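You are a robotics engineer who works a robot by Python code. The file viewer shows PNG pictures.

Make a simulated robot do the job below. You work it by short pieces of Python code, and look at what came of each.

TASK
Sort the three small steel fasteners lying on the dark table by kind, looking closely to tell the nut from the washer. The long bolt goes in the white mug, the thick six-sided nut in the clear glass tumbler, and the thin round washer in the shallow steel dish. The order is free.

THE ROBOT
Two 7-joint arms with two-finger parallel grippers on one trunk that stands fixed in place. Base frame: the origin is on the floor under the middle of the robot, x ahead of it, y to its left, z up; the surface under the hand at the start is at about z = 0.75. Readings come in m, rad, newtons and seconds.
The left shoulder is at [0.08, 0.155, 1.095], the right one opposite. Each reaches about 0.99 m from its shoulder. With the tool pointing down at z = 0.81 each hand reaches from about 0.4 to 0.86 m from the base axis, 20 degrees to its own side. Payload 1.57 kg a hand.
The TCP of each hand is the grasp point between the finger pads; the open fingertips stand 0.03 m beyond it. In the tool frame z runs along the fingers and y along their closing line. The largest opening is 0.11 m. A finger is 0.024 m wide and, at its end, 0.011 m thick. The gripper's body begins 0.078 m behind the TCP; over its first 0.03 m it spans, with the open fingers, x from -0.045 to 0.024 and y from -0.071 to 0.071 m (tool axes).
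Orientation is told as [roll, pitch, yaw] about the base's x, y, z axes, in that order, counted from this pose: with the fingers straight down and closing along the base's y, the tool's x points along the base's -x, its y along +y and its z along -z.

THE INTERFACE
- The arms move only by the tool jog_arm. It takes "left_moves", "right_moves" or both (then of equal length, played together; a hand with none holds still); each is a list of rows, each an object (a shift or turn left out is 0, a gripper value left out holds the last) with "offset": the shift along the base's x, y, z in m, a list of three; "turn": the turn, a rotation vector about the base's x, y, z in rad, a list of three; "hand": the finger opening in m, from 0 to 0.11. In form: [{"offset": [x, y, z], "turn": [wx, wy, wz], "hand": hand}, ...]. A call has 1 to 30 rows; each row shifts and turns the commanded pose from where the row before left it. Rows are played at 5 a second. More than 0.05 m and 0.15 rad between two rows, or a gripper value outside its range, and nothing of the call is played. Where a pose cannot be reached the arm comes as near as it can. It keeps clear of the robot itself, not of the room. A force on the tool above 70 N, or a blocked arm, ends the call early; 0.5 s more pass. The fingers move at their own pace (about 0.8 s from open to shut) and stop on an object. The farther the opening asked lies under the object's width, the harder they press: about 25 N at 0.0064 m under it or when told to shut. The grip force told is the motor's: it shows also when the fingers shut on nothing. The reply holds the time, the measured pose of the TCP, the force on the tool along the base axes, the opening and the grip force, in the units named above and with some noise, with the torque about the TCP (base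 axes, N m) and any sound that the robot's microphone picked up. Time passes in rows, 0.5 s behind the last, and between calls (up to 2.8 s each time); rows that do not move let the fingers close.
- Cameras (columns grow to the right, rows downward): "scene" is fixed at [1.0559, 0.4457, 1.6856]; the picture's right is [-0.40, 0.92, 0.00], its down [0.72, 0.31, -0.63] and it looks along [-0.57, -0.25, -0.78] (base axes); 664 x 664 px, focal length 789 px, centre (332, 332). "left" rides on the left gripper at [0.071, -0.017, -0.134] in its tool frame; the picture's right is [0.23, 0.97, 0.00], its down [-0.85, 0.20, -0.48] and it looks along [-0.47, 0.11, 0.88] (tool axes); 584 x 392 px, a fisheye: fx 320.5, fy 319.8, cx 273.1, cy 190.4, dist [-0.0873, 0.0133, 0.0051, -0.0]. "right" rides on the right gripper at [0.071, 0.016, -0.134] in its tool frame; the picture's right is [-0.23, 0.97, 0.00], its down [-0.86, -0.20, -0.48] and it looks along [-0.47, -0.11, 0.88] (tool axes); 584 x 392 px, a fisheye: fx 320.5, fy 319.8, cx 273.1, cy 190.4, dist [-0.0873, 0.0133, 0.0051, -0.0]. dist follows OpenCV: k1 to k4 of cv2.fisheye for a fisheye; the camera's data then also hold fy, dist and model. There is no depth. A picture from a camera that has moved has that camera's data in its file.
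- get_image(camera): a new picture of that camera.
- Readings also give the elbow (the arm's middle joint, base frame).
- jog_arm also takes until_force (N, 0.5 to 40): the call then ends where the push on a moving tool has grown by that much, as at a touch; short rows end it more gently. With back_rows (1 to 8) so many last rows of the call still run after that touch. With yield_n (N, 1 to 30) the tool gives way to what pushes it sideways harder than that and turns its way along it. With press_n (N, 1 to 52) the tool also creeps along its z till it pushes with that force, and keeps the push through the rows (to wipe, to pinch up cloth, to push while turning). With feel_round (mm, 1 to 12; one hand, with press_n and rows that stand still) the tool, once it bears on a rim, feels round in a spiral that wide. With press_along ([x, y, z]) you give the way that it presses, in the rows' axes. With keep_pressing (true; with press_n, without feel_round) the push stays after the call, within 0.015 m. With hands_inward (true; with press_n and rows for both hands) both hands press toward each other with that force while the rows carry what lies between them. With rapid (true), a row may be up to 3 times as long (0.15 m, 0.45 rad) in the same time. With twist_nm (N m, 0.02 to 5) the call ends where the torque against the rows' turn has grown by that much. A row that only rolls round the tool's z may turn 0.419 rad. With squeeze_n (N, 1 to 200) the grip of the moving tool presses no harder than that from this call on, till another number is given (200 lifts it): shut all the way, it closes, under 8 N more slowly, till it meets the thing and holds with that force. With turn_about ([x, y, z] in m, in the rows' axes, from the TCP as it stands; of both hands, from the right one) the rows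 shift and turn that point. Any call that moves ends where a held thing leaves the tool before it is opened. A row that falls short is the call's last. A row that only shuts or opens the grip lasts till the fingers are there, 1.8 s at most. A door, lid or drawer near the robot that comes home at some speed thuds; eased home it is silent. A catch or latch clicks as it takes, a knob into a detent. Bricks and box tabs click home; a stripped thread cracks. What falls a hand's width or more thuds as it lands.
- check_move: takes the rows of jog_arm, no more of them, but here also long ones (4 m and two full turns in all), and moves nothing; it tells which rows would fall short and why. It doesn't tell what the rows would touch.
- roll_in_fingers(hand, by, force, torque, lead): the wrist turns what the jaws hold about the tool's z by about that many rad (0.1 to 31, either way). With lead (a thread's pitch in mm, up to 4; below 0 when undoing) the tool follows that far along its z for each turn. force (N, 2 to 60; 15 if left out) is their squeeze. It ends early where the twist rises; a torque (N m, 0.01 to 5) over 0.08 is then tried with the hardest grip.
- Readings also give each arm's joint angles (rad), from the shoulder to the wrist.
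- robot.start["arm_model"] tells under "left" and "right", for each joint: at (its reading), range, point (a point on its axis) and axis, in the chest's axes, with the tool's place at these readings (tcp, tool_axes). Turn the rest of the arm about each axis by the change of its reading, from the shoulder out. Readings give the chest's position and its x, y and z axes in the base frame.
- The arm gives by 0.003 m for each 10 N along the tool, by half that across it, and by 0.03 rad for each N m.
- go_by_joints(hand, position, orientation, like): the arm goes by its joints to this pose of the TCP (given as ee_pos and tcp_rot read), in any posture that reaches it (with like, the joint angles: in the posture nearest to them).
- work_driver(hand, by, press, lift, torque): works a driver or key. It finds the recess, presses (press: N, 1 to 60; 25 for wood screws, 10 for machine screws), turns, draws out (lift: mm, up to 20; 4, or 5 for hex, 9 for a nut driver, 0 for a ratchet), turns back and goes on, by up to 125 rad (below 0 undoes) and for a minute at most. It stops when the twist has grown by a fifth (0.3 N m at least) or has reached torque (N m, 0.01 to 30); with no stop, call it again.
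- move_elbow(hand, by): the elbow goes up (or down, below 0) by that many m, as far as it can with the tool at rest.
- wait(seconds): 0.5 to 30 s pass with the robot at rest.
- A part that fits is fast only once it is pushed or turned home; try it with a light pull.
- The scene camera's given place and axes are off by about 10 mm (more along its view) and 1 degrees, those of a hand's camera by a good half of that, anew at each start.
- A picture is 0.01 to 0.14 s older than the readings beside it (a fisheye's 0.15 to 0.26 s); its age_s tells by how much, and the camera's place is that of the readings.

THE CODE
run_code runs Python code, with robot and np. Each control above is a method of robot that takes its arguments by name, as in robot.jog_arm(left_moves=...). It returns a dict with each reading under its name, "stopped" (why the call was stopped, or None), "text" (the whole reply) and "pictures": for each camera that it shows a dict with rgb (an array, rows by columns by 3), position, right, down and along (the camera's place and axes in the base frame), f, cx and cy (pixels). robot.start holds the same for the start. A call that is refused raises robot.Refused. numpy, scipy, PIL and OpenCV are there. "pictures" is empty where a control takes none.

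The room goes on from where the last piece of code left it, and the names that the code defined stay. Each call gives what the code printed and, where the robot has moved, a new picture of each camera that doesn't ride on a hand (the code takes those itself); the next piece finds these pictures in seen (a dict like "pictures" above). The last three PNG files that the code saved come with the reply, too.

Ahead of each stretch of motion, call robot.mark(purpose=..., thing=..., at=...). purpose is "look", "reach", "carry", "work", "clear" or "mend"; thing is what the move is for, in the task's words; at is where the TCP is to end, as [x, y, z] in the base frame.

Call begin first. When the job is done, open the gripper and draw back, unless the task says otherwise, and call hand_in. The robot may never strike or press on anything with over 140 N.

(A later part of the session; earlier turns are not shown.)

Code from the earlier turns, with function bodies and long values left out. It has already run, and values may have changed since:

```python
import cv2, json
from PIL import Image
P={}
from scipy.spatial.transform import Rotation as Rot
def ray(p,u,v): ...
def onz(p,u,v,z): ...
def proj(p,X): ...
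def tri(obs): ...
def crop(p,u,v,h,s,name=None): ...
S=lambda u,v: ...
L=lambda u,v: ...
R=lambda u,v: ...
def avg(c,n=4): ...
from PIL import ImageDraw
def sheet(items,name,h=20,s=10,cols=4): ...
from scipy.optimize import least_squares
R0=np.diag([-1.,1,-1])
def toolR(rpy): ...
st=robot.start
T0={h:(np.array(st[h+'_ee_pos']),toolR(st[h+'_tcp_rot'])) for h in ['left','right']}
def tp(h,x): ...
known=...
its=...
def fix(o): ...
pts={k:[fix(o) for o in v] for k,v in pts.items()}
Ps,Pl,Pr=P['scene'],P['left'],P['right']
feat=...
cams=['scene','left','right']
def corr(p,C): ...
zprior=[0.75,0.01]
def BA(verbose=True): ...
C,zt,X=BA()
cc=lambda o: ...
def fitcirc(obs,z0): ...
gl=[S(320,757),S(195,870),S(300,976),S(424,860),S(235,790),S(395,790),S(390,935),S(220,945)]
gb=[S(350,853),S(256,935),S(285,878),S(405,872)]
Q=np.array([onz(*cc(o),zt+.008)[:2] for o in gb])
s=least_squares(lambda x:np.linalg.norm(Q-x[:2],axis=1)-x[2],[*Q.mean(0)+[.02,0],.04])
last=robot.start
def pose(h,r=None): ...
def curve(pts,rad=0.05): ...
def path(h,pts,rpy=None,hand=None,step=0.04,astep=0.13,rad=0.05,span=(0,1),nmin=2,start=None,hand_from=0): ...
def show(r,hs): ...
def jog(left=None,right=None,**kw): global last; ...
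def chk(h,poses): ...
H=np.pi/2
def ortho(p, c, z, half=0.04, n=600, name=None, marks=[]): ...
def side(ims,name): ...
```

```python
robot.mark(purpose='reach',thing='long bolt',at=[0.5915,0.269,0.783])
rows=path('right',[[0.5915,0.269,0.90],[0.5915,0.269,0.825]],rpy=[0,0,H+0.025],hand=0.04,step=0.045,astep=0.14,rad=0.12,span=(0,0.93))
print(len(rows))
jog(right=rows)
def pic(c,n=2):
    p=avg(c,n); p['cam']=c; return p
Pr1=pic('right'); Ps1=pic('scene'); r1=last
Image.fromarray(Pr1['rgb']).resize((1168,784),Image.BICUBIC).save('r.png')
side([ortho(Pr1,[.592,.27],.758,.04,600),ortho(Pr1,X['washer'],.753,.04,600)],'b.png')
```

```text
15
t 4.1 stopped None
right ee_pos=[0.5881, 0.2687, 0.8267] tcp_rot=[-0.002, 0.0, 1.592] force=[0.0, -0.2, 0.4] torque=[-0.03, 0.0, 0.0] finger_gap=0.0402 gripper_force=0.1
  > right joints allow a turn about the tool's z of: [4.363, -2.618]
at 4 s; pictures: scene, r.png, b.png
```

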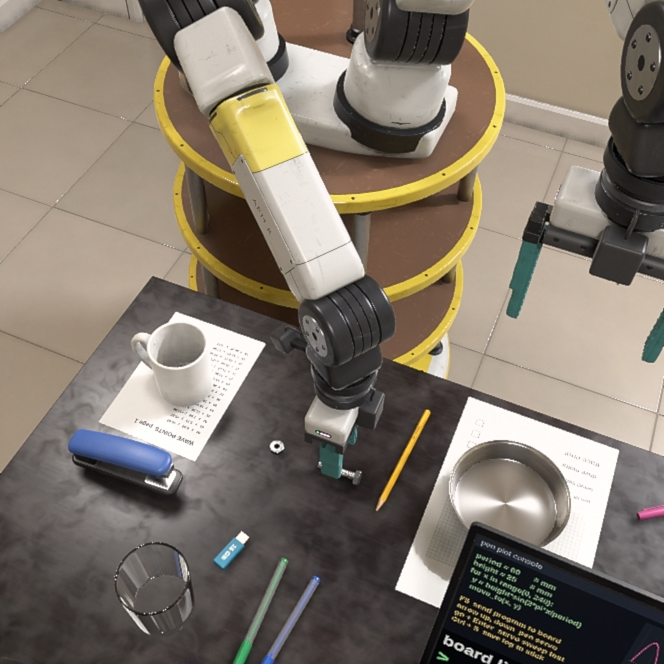

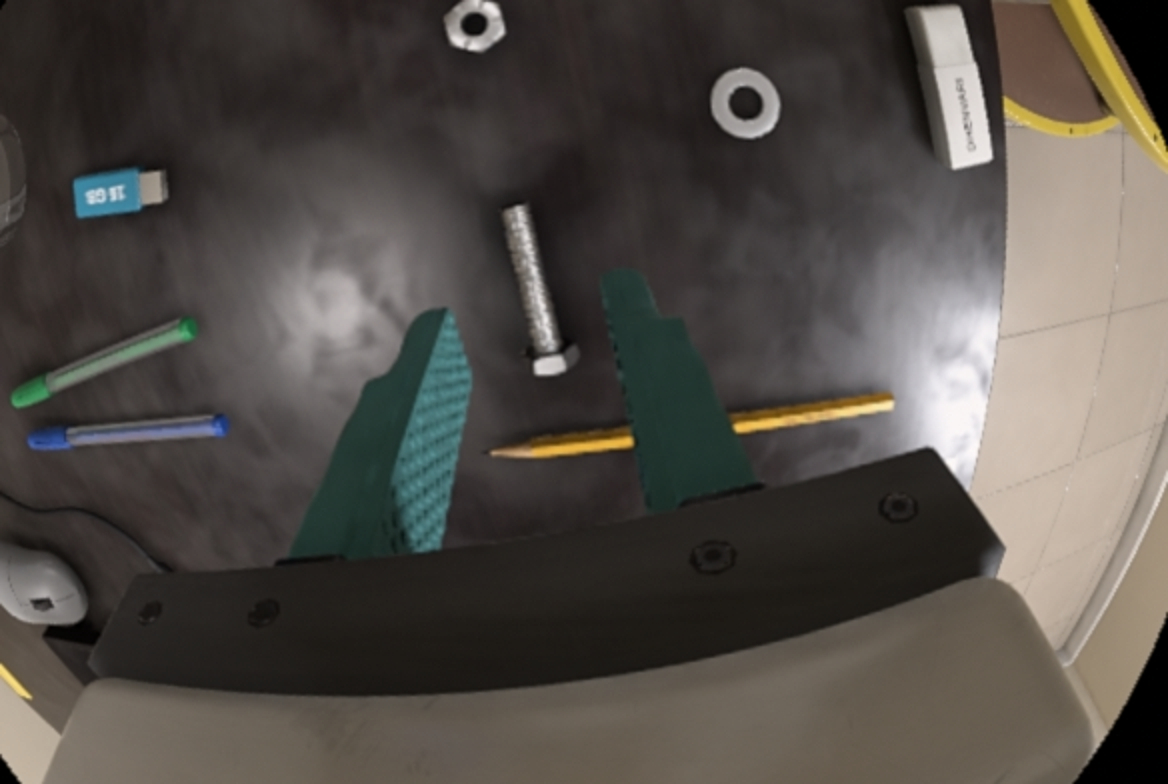

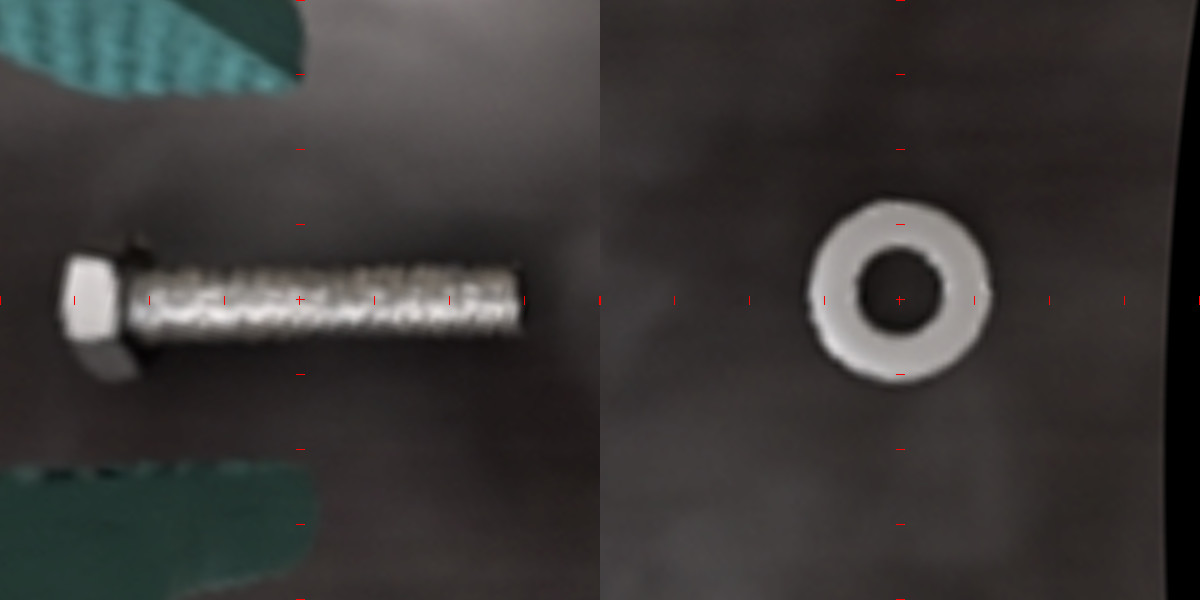

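```python
O=lambda p,u,v:(p,(u+.5)/2-.5,(v+.5)/2-.5)
feat['washer'][1].append(O(Pr1,745,103))
feat['nut'][1].append(O(Pr1,475,24))
feat['pencil'][1].append(O(Pr1,490,453))
def tpr(r,h,x): return np.array(r[h+'_ee_pos'])+toolR(r[h+'_tcp_rot'])@np.array(x)
known+= [(O(Pr1,448,307),tpr(r1,'right',[.012,-.02,.03])),(O(Pr1,602,273),tpr(r1,'right',[.012,.02,.03]))]
C,zt,X=BA()
print(Pr1['position'],tpr(r1,'right',[0.071,0.016,-0.134]), Pr['position'],tp('right',[0.071,0.016,-0.134]))
print(toolR(r1['right_tcp_rot']).T@(Pr1['position']-r1['right_ee_pos']), T0['right'][1].T@(Pr['position']-T0['right'][0]))
sheet([feat[k][1][-1] for k in ['washer','nut','pencil']]+[k[0] for k in known[-2:]]+[(Ps1,*proj(corr(Ps1,C),tpr(r1,'right',[-.012,-.031,.03]))[0])],'a.png',cols=3)
```

```text
known scene [-1.3594 -0.2938]
known scene [ 0.7726 -0.2912]
known scene [-0.8542 -0.7431]
known scene [0.1124 0.3554]
known scene [0.929  0.1637]
known left [ 0.6169 -0.0552]
known left [ 0.0256 -0.5632]
known left [-0.8572  1.2245]
known right [-1.3741 -1.8642]
known right [-3.006  -1.0319]
known right [-0.6023  0.753 ]
known right [3.9565 0.8528]
known right [0.8303 2.2432]
p1c [0.6514 0.0902 0.7494] [[0.4, 0.1], [-0.5, -0.3], [-0.1, 0.4]]
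p1d [ 0.6517 -0.0596  0.75  ] [[-0.4, 0.3], [0.1, -0.3], [0.2, -0.5]]
p1b [0.4388 0.0896 0.7492] [[0.2, -0.2], [-0.2, 0.3]]
p2d [0.705  0.3895 0.7488] [[-0.3, -0.4], [0.3, 0.1], [0.5, 0.4]]
p2b [0.4071 0.6008 0.749 ] [[0.1, -0.5], [-0.1, 0.6]]
dish [0.5502 0.481  0.7543] [[-0.3, 1.4], [0.6, -0.8], [-1.2, -0.9]]
washer [0.5108 0.2199 0.7513] [[-0.0, 0.1], [-0.2, 0.3], [0.2, 0.0]]
nut [0.5903 0.1801 0.7568] [[0.3, -0.3], [-0.1, 0.1], [0.5, 0.1], [-0.1, -0.2]]
pencil [0.6218 0.3339 0.7527] [[0.2, -0.3], [0.1, -0.3], [0.1, 0.3], [-0.2, -0.0]]
{'scene': array([-0.005 , -0.0022,  0.0146, -0.017 ,  0.017 , -0.0081]), 'left': array([ 0.0025,  0.001 , -0.0038,  0.0138, -0.0043,  0.009 ]), 'right': array([ 0.0038, -0.0013,  0.0047, -0.0044,  0.003 , -0.0084])} zt 0.7495563771960823 +- 0.0018553947266532005
[0.575  0.1973 0.9585] [0.5733 0.1974 0.9607] [0.5746 0.0022 1.2619] [0.5735 0.0014 1.2614]
[ 0.0711  0.0143 -0.1318] [ 0.0699  0.0168 -0.1346]
at 4 s; pictures: a.png
```

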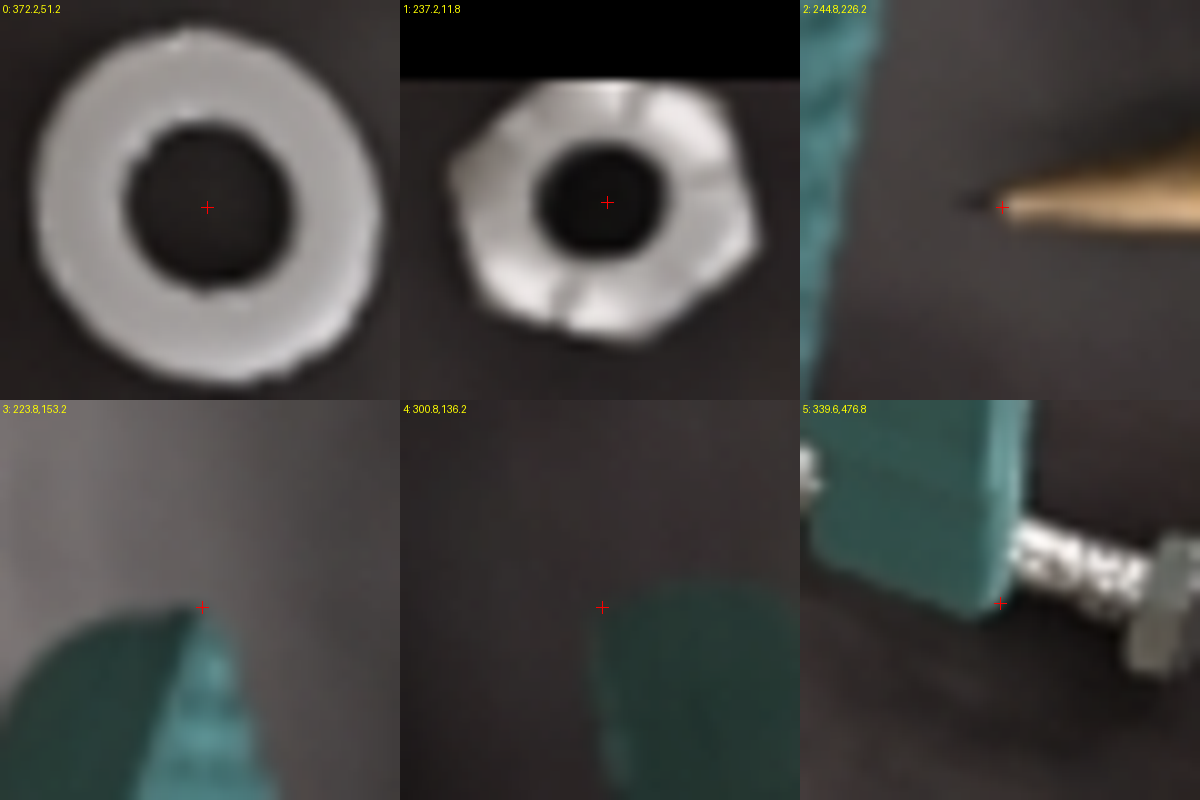

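```python
for i in range(3):
    last=robot.wait(seconds=0.5); show(last,['left','right'])
g=robot.get_image(camera='right'); print(g.keys(), g['pictures']['right']['position'])
```

```text
t 4.6 stopped None
left ee_pos=[0.5569, 0.4796, 1.1546] tcp_rot=[-0.001, 0.002, 0.0] force=[0.4, -0.4, -0.4] torque=[0.0, 0.02, 0.05] finger_gap=0.11 gripper_force=0.1
right ee_pos=[0.5882, 0.2687, 0.8266] tcp_rot=[-0.002, 0.0, 1.592] force=[0.3, -1.0, -0.3] torque=[-0.03, -0.01, 0.0] finger_gap=0.0402 gripper_force=0.0
t 5.1 stopped None
left ee_pos=[0.5569, 0.4796, 1.1546] tcp_rot=[-0.001, 0.002, 0.0] force=[-0.2, 0.1, -0.1] torque=[0.0, 0.0, -0.02] finger_gap=0.11 gripper_force=0.0
right ee_pos=[0.5882, 0.2687, 0.8265] tcp_rot=[-0.002, 0.0, 1.592] force=[0.5, 0.2, 0.1] torque=[0.0, -0.01, -0.05] finger_gap=0.0402 gripper_force=0.1
t 5.6 stopped None
left ee_pos=[0.5569, 0.4796, 1.1546] tcp_rot=[-0.001, 0.002, 0.0] force=[-0.1, 0.4, 0.1] torque=[-0.02, 0.01, -0.02] finger_gap=0.11 gripper_force=0.0
right ee_pos=[0.5882, 0.2687, 0.8265] tcp_rot=[-0.002, 0.0, 1.592] force=[-1.5, 0.5, -0.2] torque=[-0.01, -0.02, -0.01] finger_gap=0.0402 gripper_force=0.1
dict_keys(['stopped', 'text', 'taken', 'pictures']) [0.5751 0.1973 0.9583]
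at 6 s; pictures: scene
```

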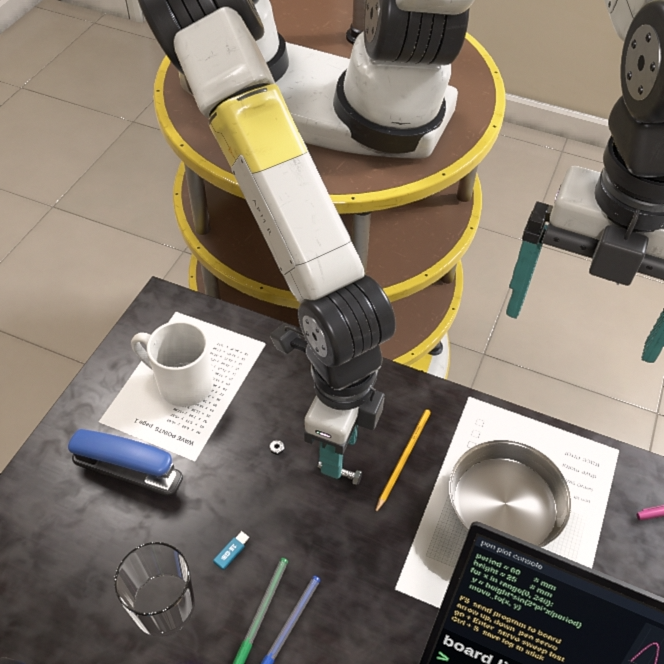

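```python
def axes(p): return np.stack([p['right'],p['down'],p['along']],1)
print(T0['right'][1].T@axes(Pr)); print(toolR(r1['right_tcp_rot']).T@axes(Pr1)); print(T0['left'][1].T@axes(Pl))
MT={'right':(np.array([.071,.016,-.134]),T0['right'][1].T@axes(Pr)),'left':(np.array([.071,-.017,-.134]),T0['left'][1].T@axes(Pl))}
def tool(p):
    t,M=MT[p['cam']]; Rm=Rot.from_matrix(axes(p)@M.T).as_matrix(); return p['position']-Rm@t,Rm
def tc(p,x): t,Rm=tool(p); return t+Rm@np.array(x)
def rpy(p): return Rot.from_matrix(tool(p)[1]@R0.T).as_euler('xyz')
for p in (Pl,Pr,Pr1): print(tool(p)[0],rpy(p))
known=[((Ps,106.0,275.3),tc(Pr,[-.012,.055,.03])),
((Ps,516.1,318.1),tc(Pl,[-.012,-.055,.03])),
((Ps,640.8,358.7),tc(Pl,[-.012,.055,.03])),
((Ps,11.2,241.2),tc(Pr,[-.012,-.055,.03])),
((Ps,25.0,226.0),tc(Pr,[.012,-.055,.03])),
((Pl,181.1,132.8),tc(Pl,[.012,-.055,.03])),
((Pl,368.3,172.3),tc(Pl,[.012,.055,.03])),
(L(713,410),tc(Pl,[-.012,.055,.03])),
((Pr,167.7,167.1),tc(Pr,[.012,-.055,.03])),
((Pr,362.5,124.7),tc(Pr,[.012,.055,.03])),
(R(362,400),tc(Pr,[-.012,-.055,.03])),
(O(Pr1,449,307),tc(Pr1,[.012,-.0201,.03])),(O(Pr1,600,274),tc(Pr1,[.012,.0201,.03]))]
feat['washer'][1][-1]=(Pr1,372.3,51.1); feat['nut'][1][-1]=(Pr1,236.7,11.6)
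C,zt,X=BA()
side([ortho(Pr1,[.592,.27],zt+.007,.04,600),ortho(Pr1,X['nut'],zt+.007,.02,600)],'b.png')
```

```text
[[-0.229  -0.8553 -0.4646]
 [ 0.9734 -0.2021 -0.1076]
 [-0.002  -0.4769  0.8789]]
[[-0.2274 -0.8558 -0.4646]
 [ 0.9738 -0.2001 -0.1081]
 [-0.0005 -0.477   0.8789]]
[[ 0.228  -0.8542 -0.4672]
 [ 0.9736  0.201   0.1077]
 [ 0.002  -0.4794  0.8776]]
[0.556  0.4781 1.153 ] [-0.001  0.002  0.   ]
[ 0.6456 -0.0142  1.1279] [-0.003  0.    -0.   ]
[0.5898 0.2686 0.8245] [-0.0034  0.0002  1.5936]
known scene [-1.3346 -0.2774]
known scene [ 0.5458 -0.1097]
known scene [-1.0723 -0.4507]
known scene [-0.2014  0.1547]
known scene [ 0.7123 -0.0655]
known left [ 0.9214 -0.2781]
known left [-0.3409 -0.6891]
known left [-1.2312  0.9322]
known right [ 0.4524 -0.5095]
known right [-0.9211  0.6984]
known right [1.1842 2.0901]
known right [ 0.914  -0.4213]
known right [-1.4359  0.4116]
p1c [0.6515 0.0904 0.7506] [[0.3, 0.1], [-0.6, -0.3], [0.0, 0.3]]
p1d [ 0.6519 -0.0591  0.7512] [[-0.5, 0.2], [0.0, -0.3], [0.3, -0.5]]
p1b [0.4396 0.0896 0.7505] [[0.3, -0.1], [-0.4, 0.2]]
p2d [0.7047 0.3888 0.7501] [[-0.2, -0.4], [0.4, 0.2], [0.3, 0.4]]
p2b [0.4076 0.5988 0.7504] [[-0.0, -0.5], [0.0, 0.6]]
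dish [0.5502 0.4797 0.7556] [[-0.3, 1.4], [0.6, -0.8], [-1.4, -0.8]]
washer [0.5113 0.2197 0.7527] [[0.1, 0.2], [-0.2, 0.3], [0.2, -0.0]]
nut [0.5907 0.1801 0.7581] [[0.3, -0.2], [-0.1, 0.2], [0.6, 0.2], [-0.0, -0.3]]
pencil [0.6216 0.3333 0.754 ] [[0.3, -0.4], [0.1, -0.3], [0.1, 0.3], [-0.3, -0.1]]
{'scene': array([-0.0055, -0.0009,  0.0169, -0.0156,  0.0168, -0.0093]), 'left': array([ 0.0015, -0.001 , -0.0033,  0.0109, -0.0045,  0.0076]), 'right': array([ 0.0034, -0.0012,  0.0045, -0.0051,  0.0044, -0.0089])} zt 0.750857680786181 +- 0.0018452728228102813
at 6 s; pictures: b.png
```

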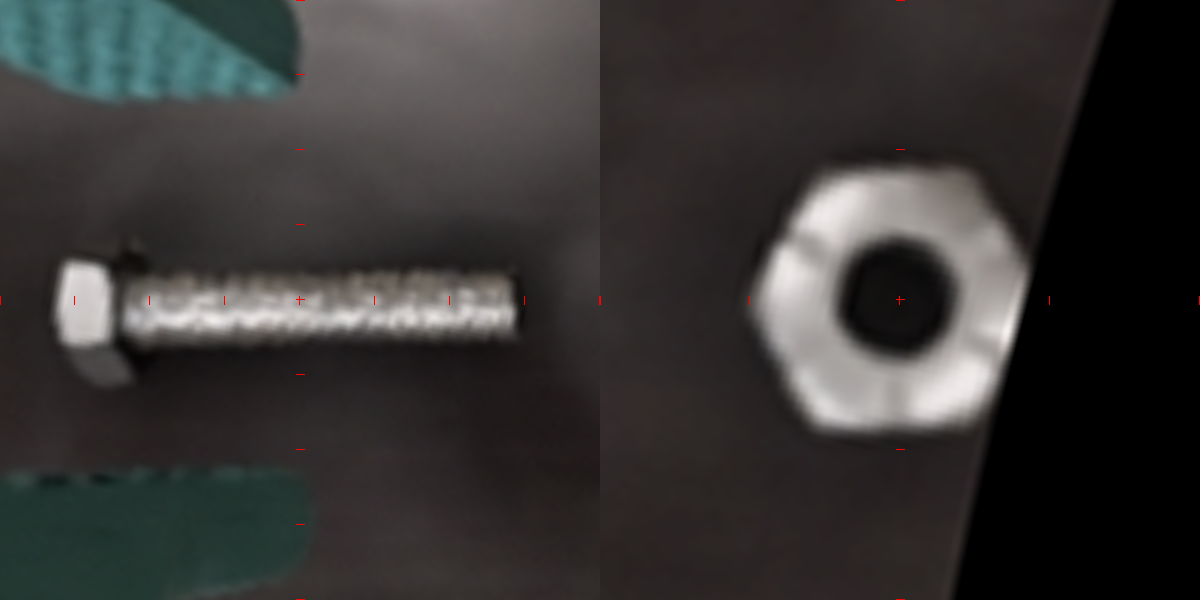

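```python
r=jog(right=[{'offset':[0.001,0.0005,-0.02]},{'offset':[0,0,-0.017]},{'offset':[0,0,-0.005]}],until_force=4)
if r['stopped'] is None:
    jog(right=[{'hand':0.0}],squeeze_n=20)
Pr2=pic('right'); print(tool(Pr2)[0],rpy(Pr2))
Image.fromarray(Pr2['rgb']).resize((1168,784),Image.BICUBIC).save('r.png')
```

```text
t 7.8 stopped None
right ee_pos=[0.5902, 0.267, 0.784] tcp_rot=[-0.002, 0.0, 1.592] force=[0.3, -0.9, 0.6] torque=[-0.03, 0.0, 0.01] finger_gap=0.0402 gripper_force=0.2
  > right joints allow a turn about the tool's z of: [4.363, -2.618]
t 9.5 stopped None
right ee_pos=[0.5892, 0.2685, 0.7832] tcp_rot=[-0.001, -0.002, 1.593] force=[-0.7, 0.0, 0.4] torque=[-0.01, 0.03, -0.01] finger_gap=0.0084 gripper_force=18.8
  > right joints allow a turn about the tool's z of: [4.363, -2.618]
[0.59   0.2695 0.7841] [-0.0022 -0.0045  1.5949]
at 10 s; pictures: scene, r.png
```

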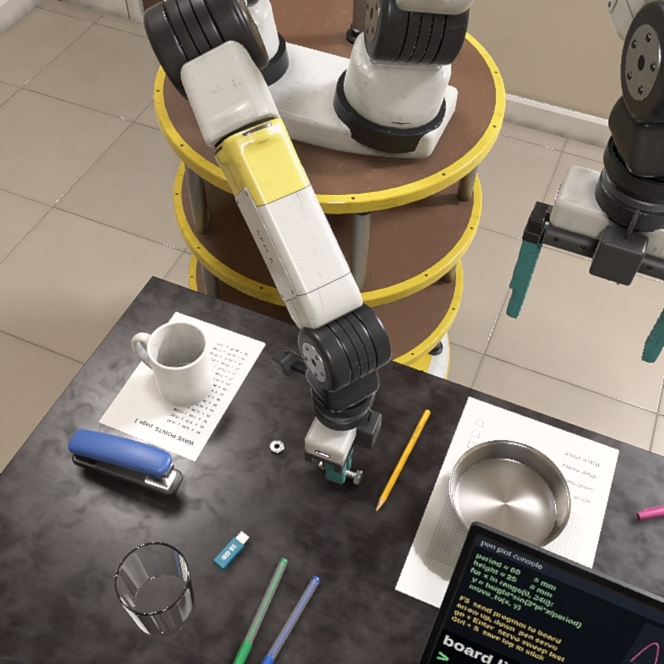

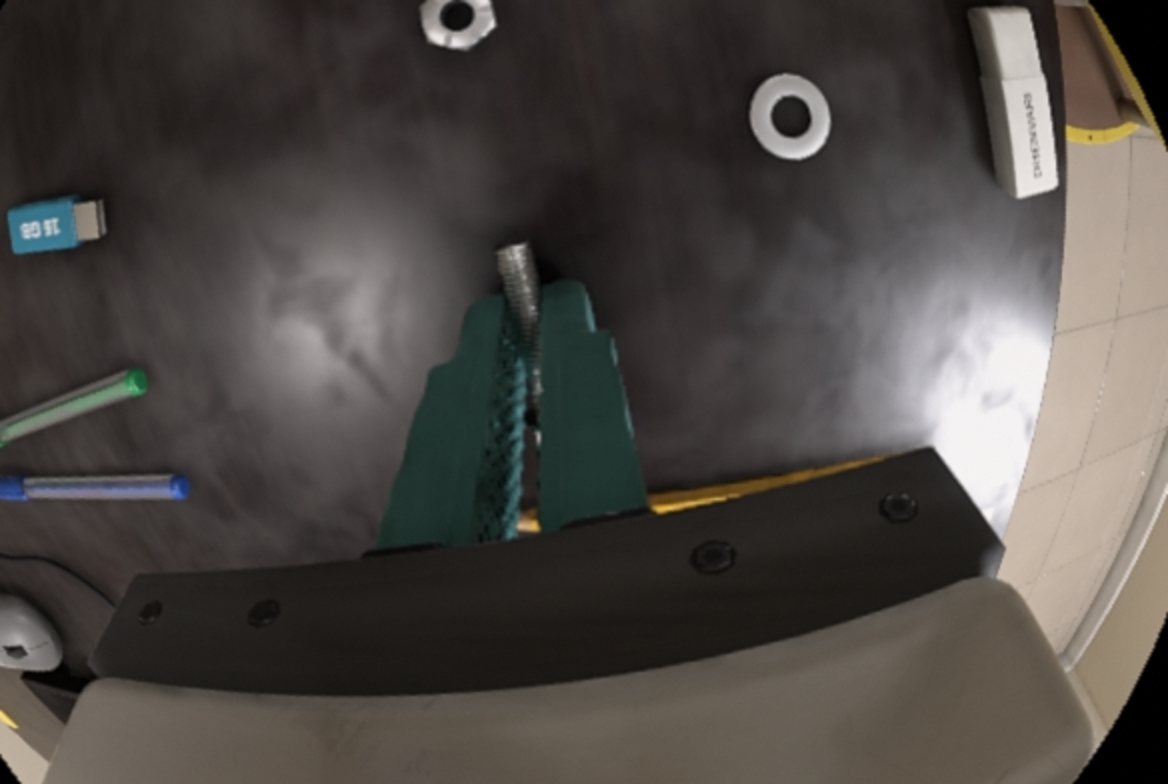

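```python
robot.mark(purpose='carry',thing='long bolt to the white mug',at=[0.551,0.020,0.795])
def est(h,p):
    a,ra=pose(h); b=tool(p)[0]; rb=Rot.from_euler('xyz',rpy(p))
    return (a+b)/2, Rot.concatenate([ra,rb]).mean()
s0=est('right',Pr2)
rows=path('right',[[0.589,0.265,0.925],[0.551,0.020,0.925],[0.551,0.020,0.895]],step=0.04,rad=[0.10,0.04],start=s0)
print(len(rows))
jog(right=rows)
Pr3=pic('right'); Ps3=pic('scene'); print(tool(Pr3)[0],rpy(Pr3))
Image.fromarray(Pr3['rgb']).resize((1168,784),Image.BICUBIC).save('r.png')
t=tool(Pr3)[0]
side([ortho(Pr3,t,.846,.06,700,marks=[(t[0],t[1],.04)]),ortho(Pr3,t,t[2]-.026,.06,700)],'b.png')
```

```text
12
t 11.0 stopped stopped in row 6 (right hand): the held thing left the tool; the commanded pose is now the measured one
right ee_pos=[0.5815, 0.2194, 0.9117] tcp_rot=[0.003, -0.001, 1.591] force=[0.0, -0.4, -0.1] torque=[-0.03, 0.02, -0.01] finger_gap=0.0 gripper_force=19.3
  > right joints allow a turn about the tool's z of: [4.363, -2.618]
  > stopped in row 6 (right hand): the held thing left the tool; the commanded pose is now the measured one
[0.5814 0.2191 0.913 ] [ 0.0009 -0.0033  1.593 ]
at 11 s; pictures: scene, r.png, b.png
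```

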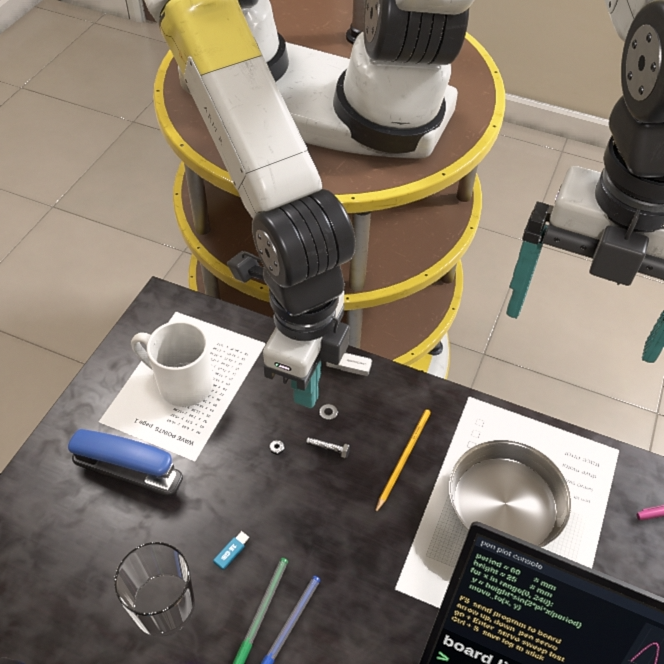

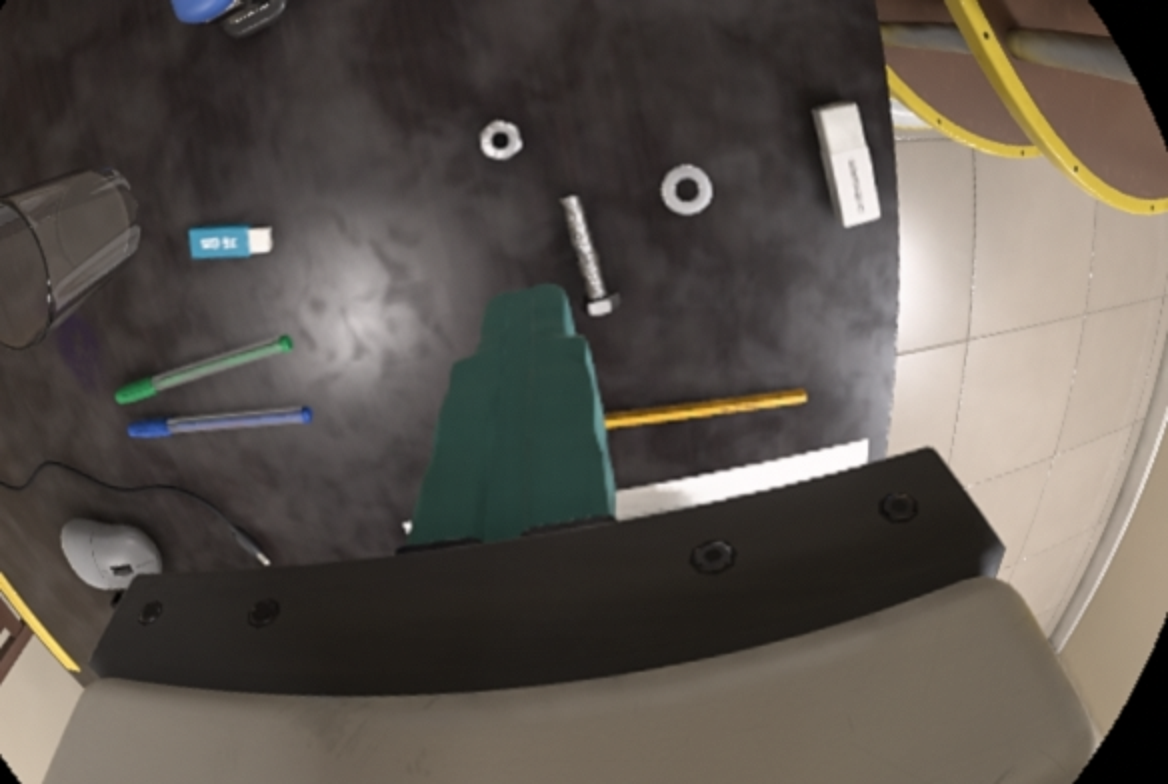

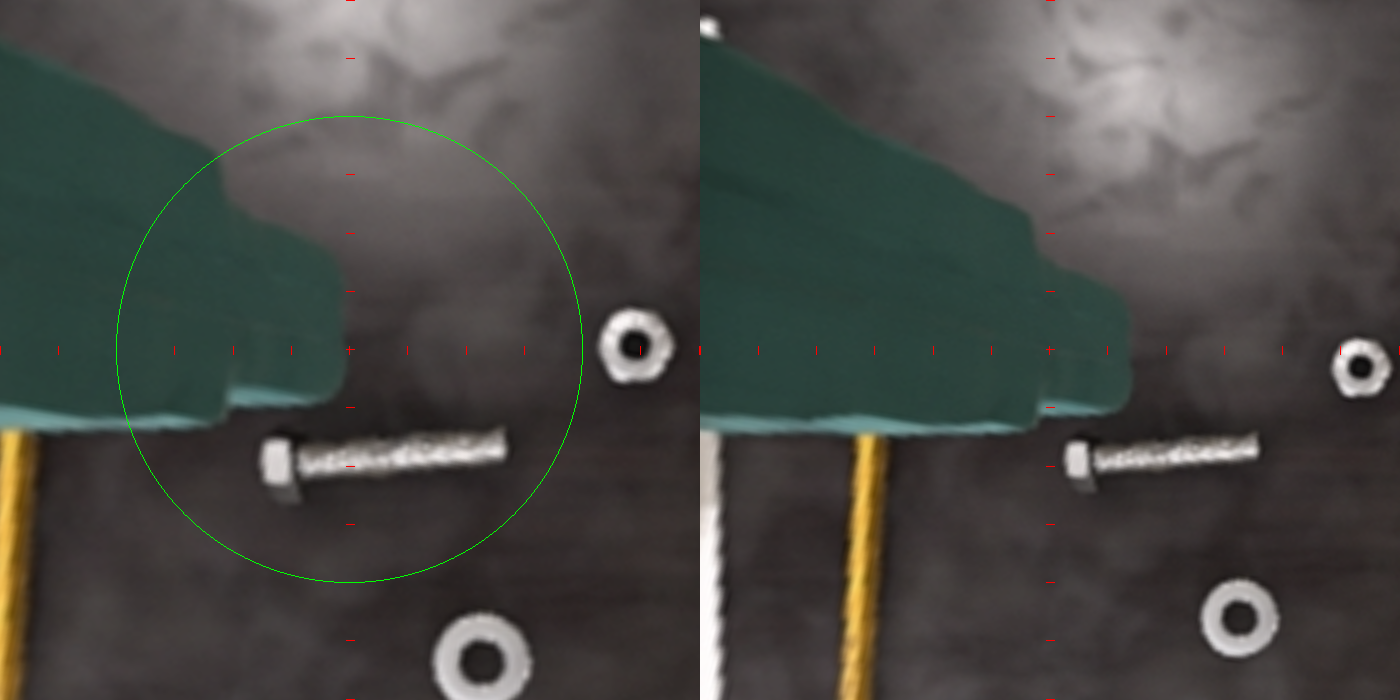

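```python
feat['washer'][1].extend([O(Pr2,790,116),O(Pr3,686.5,189.5)])
feat['nut'][1].extend([O(Pr2,457,15),O(Pr3,500,140)])
sheet(feat['washer'][1][-2:]+feat['nut'][1][-2:],'a.png',h=24,s=8)
C,zt,X=BA()
print('new tip',tri([cc(O(Pr3,569,198)),cc((Ps3,306.5,439.5))]))
side([ortho(Pr3,[.556,.243],zt+.007,.04,600),ortho(Ps3,[.556,.243],zt+.007,.04,600)],'b.png')
crop(Pr2,262,160,50,9,'c.png')
```

```text
known scene [-1.193  -0.4805]
known scene [0.1842 0.0658]
known scene [-1.5648 -0.1603]
known scene [ 0.1331 -0.1107]
known scene [ 1.0451 -0.3139]
known left [ 0.9826 -0.3571]
known left [-0.5321 -0.6153]
known left [-1.4449  0.958 ]
known right [ 1.4053 -0.368 ]
known right [-1.4072  1.8458]
known right [1.9507 1.8582]
known right [1.4985 0.0571]
known right [-1.4363  1.2824]
p1c [0.6522 0.0904 0.7502] [[0.2, 0.2], [-0.6, -0.2], [0.0, 0.1]]
p1d [ 0.6529 -0.0593  0.7508] [[-0.8, 0.4], [-0.1, -0.1], [0.5, -0.9]]
p1b [0.4399 0.0894 0.75  ] [[0.3, -0.1], [-0.4, 0.2]]
p2d [0.7049 0.3892 0.7498] [[-0.2, -0.4], [0.4, 0.3], [0.2, 0.3]]
p2b [0.4071 0.599  0.7499] [[0.0, -0.5], [0.0, 0.6]]
dish [0.55   0.48   0.7551] [[-0.3, 1.4], [0.6, -0.8], [-1.3, -0.7]]
washer [0.5108 0.2196 0.752 ] [[0.2, -0.1], [-0.1, -0.1], [0.4, 0.8], [-0.0, -1.0], [-0.5, 0.6]]
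nut [0.5909 0.1801 0.7573] [[0.4, -0.1], [-0.0, 0.1], [0.6, 0.0], [0.5, 0.8], [-0.4, -1.2], [-0.2, 0.5]]
pencil [0.6218 0.3338 0.7539] [[0.5, -0.4], [0.2, -0.2], [0.2, 0.2], [-0.3, -0.3]]
{'scene': array([-0.0045, -0.0015,  0.0163, -0.0164,  0.0157, -0.0102]), 'left': array([ 0.0014, -0.001 , -0.0035,  0.0112, -0.0032,  0.0067]), 'right': array([ 0.0031, -0.0024,  0.0028, -0.0112,  0.0058, -0.0115])} zt 0.7503695125204154 +- 0.001695470245565487
new tip (array([0.5661, 0.2125, 0.7569]), [0.0006, 0.0006])
at 11 s; pictures: a.png, b.png, c.png
```

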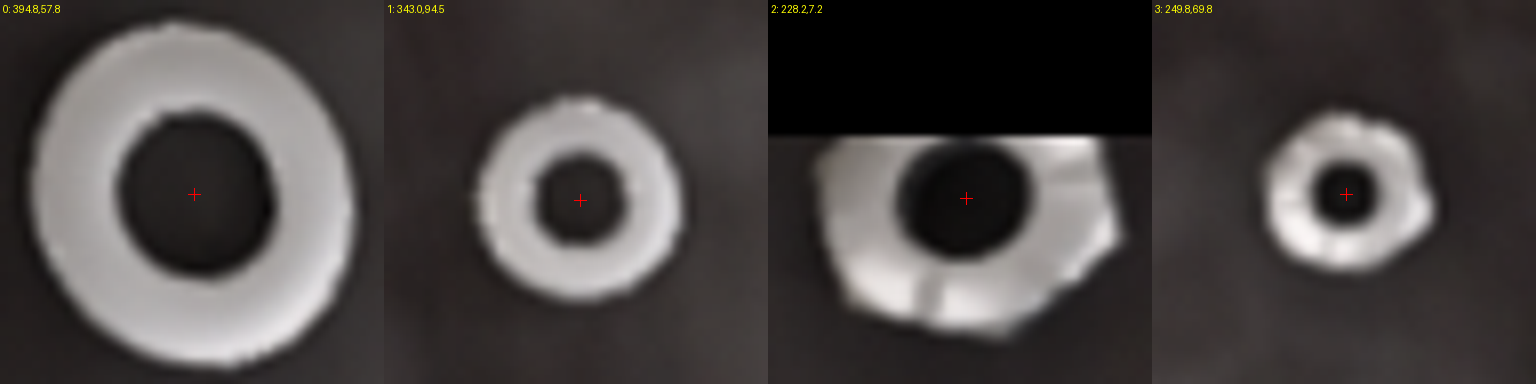

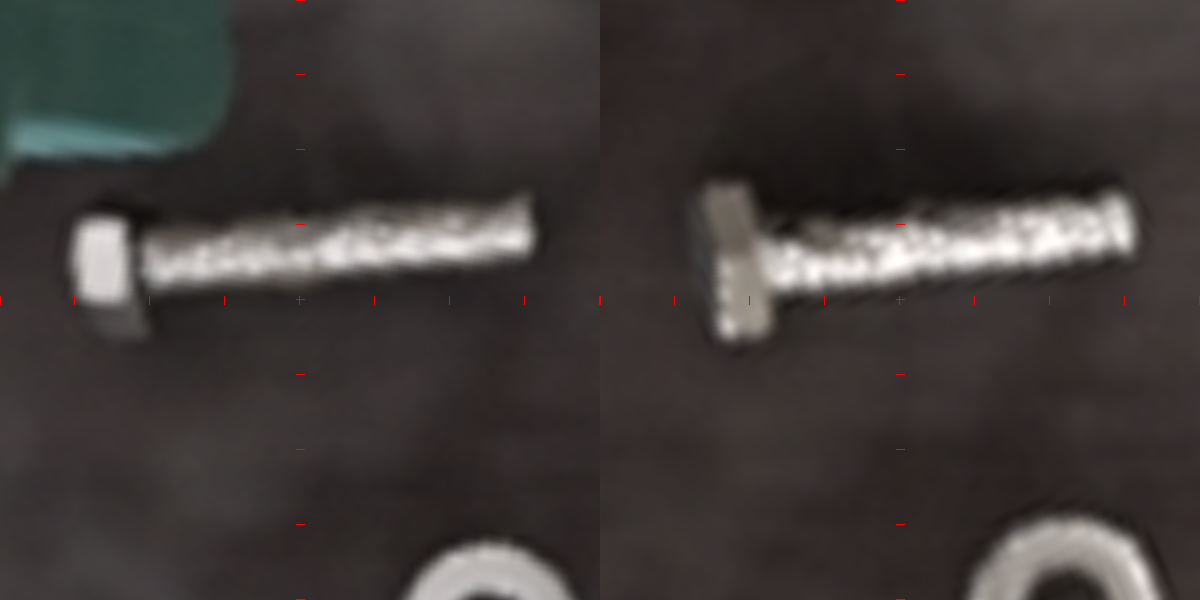

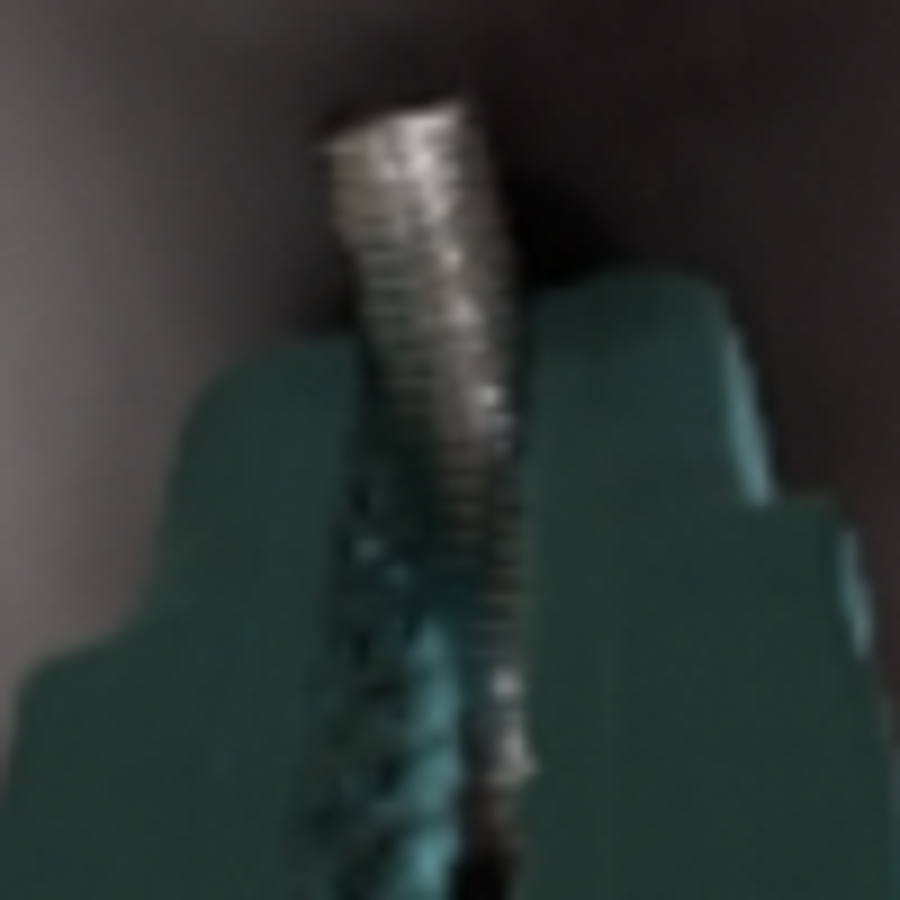

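```python
q=pic('right'); d=np.abs(q['rgb'].astype(int)-Pr3['rgb'].astype(int))[90:165,275:315].max(); print('change',d)
if d<40:
    robot.mark(purpose='mend',thing='long bolt',at=[0.563,0.2425,0.780])
    rows=path('right',[[0.5632,0.2425,0.84],[0.5632,0.2425,0.795]],rpy=[0,0,H+0.09],hand=0.032,step=0.03,rad=0.05,start=est('right',Pr3))
    jog(right=rows)
    Pr4=pic('right',1); t=tool(Pr4)[0]; print(t,rpy(Pr4))
    Image.fromarray(Pr4['rgb']).resize((1168,784),Image.BICUBIC).save('r.png')
    ortho(Pr4,t,zt+.007,.04,600,'b.png')
```

```text
change 13
t 12.6 stopped None
right ee_pos=[0.5641, 0.2411, 0.7956] tcp_rot=[0.002, 0.005, 1.66] force=[-0.5, 0.3, 0.1] torque=[0.02, -0.01, -0.03] finger_gap=0.0319 gripper_force=0.1
  > right joints allow a turn about the tool's z of: [4.538, -2.618]
[0.5626 0.2417 0.7968] [0.0005 0.0027 1.6621]
at 13 s; pictures: scene, r.png, b.png
```

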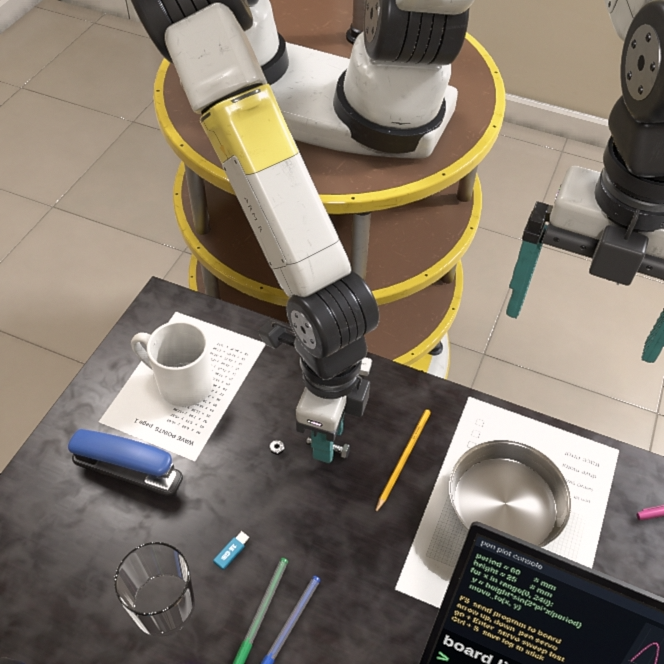

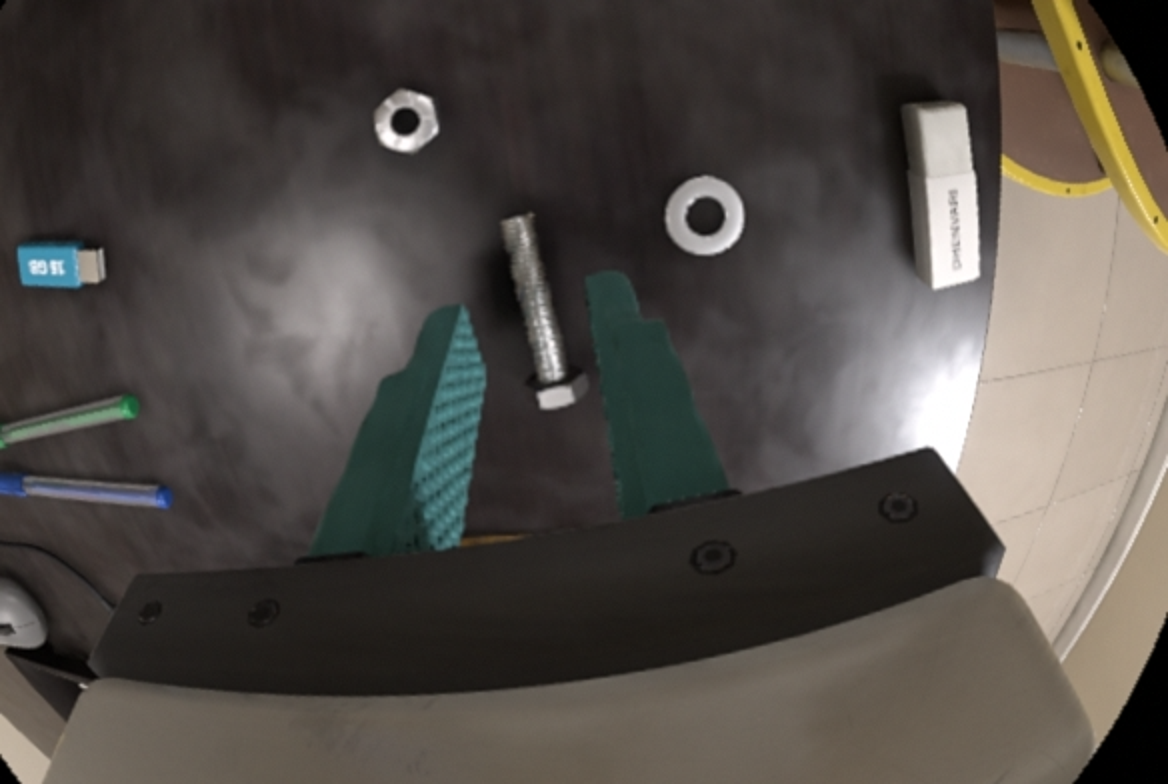

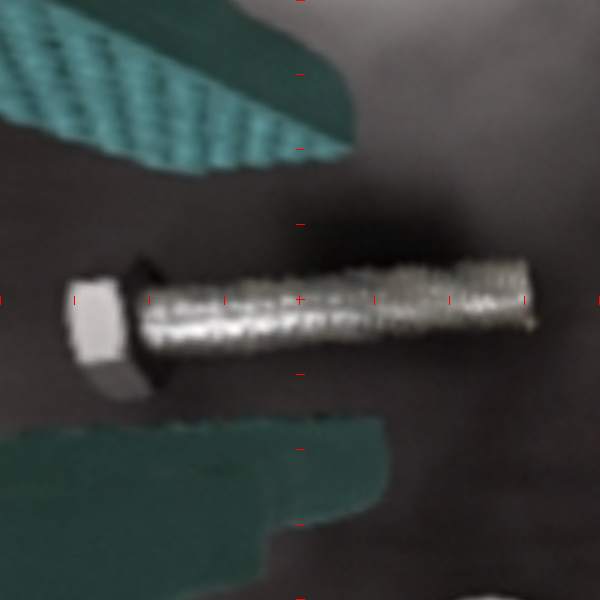

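```python
r=jog(right=[{'offset':[-0.0013,0,-0.009]}]+[{'offset':[0,0,-0.002]}]*8,until_force=3)
Pr5=pic('right',1); print(tool(Pr5)[0],rpy(Pr5))
Image.fromarray(Pr5['rgb']).resize((1168,784),Image.BICUBIC).save('r.png')
```

```text
t 14.6 stopped stopped in row 6 (right hand): the force on the tool changed by as much as was asked; the commanded pose now lies on the row's line, as far along as the tool got
right ee_pos=[0.5617, 0.2429, 0.7794] tcp_rot=[0.002, 0.005, 1.66] force=[0.4, -0.3, -0.8] torque=[-0.03, -0.01, -0.01] finger_gap=0.0319 gripper_force=0.1
  > right joints allow a turn about the tool's z of: [4.538, -2.618]
  > stopped in row 6 (right hand): the force on the tool changed by as much as was asked; the commanded pose now lies on the row's line, as far along as the tool got
[0.5612 0.2428 0.7805] [-0.0022  0.0023  1.6615]
at 15 s; pictures: scene, r.png
```

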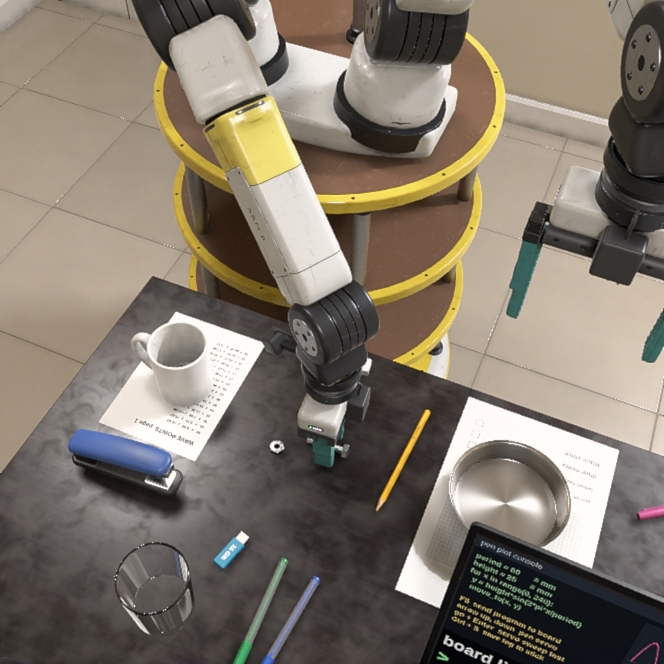

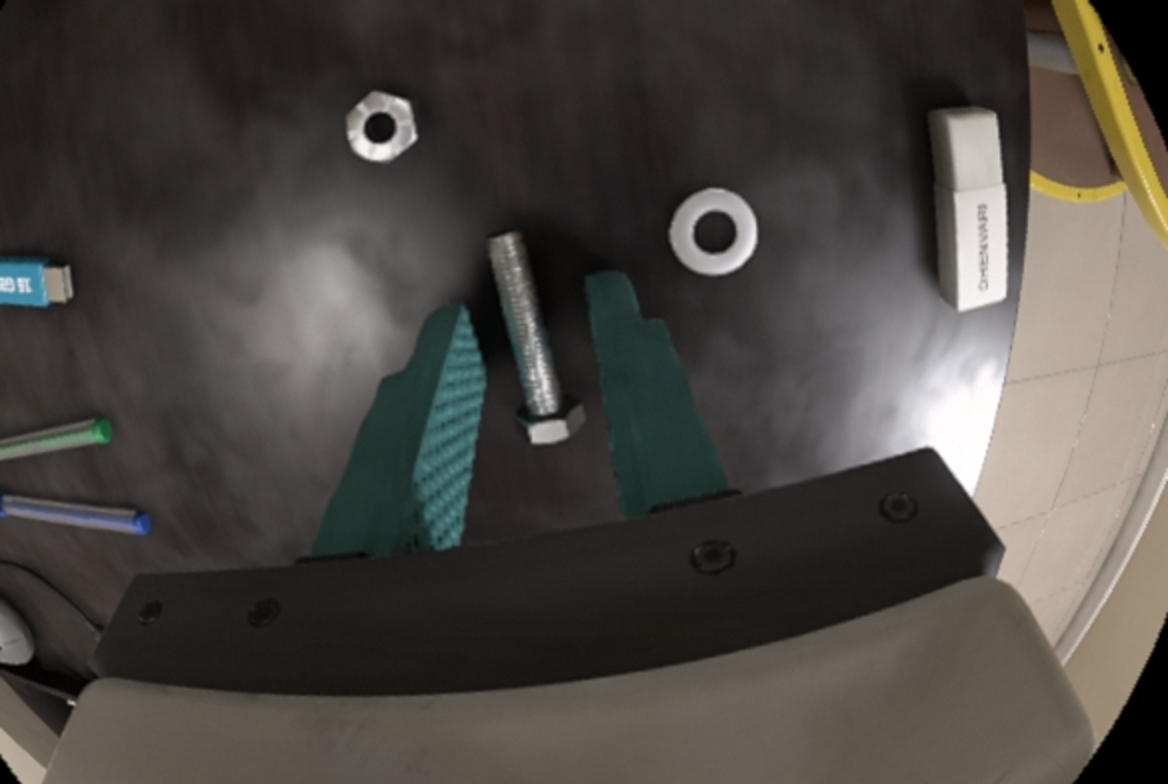

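```python
jog(right=[{'hand':0.0}],squeeze_n=15)
Pr6=pic('right',1); t=tool(Pr6)[0]; print(t,rpy(Pr6))
side([crop(Pr6,262,160,60,5),ortho(Pr6,t,.756,.04,600)],'b.png')
```

```text
t 16.2 stopped None
right ee_pos=[0.5617, 0.2424, 0.7798] tcp_rot=[0.002, 0.0, 1.659] force=[-0.6, -0.8, 2.7] torque=[-0.14, 0.02, -0.05] finger_gap=0.0085 gripper_force=16.0
  > right joints allow a turn about the tool's z of: [4.538, -2.618]
[0.562  0.2428 0.7801] [-0.0011 -0.0014  1.6616]
at 16 s; pictures: scene, b.png
```

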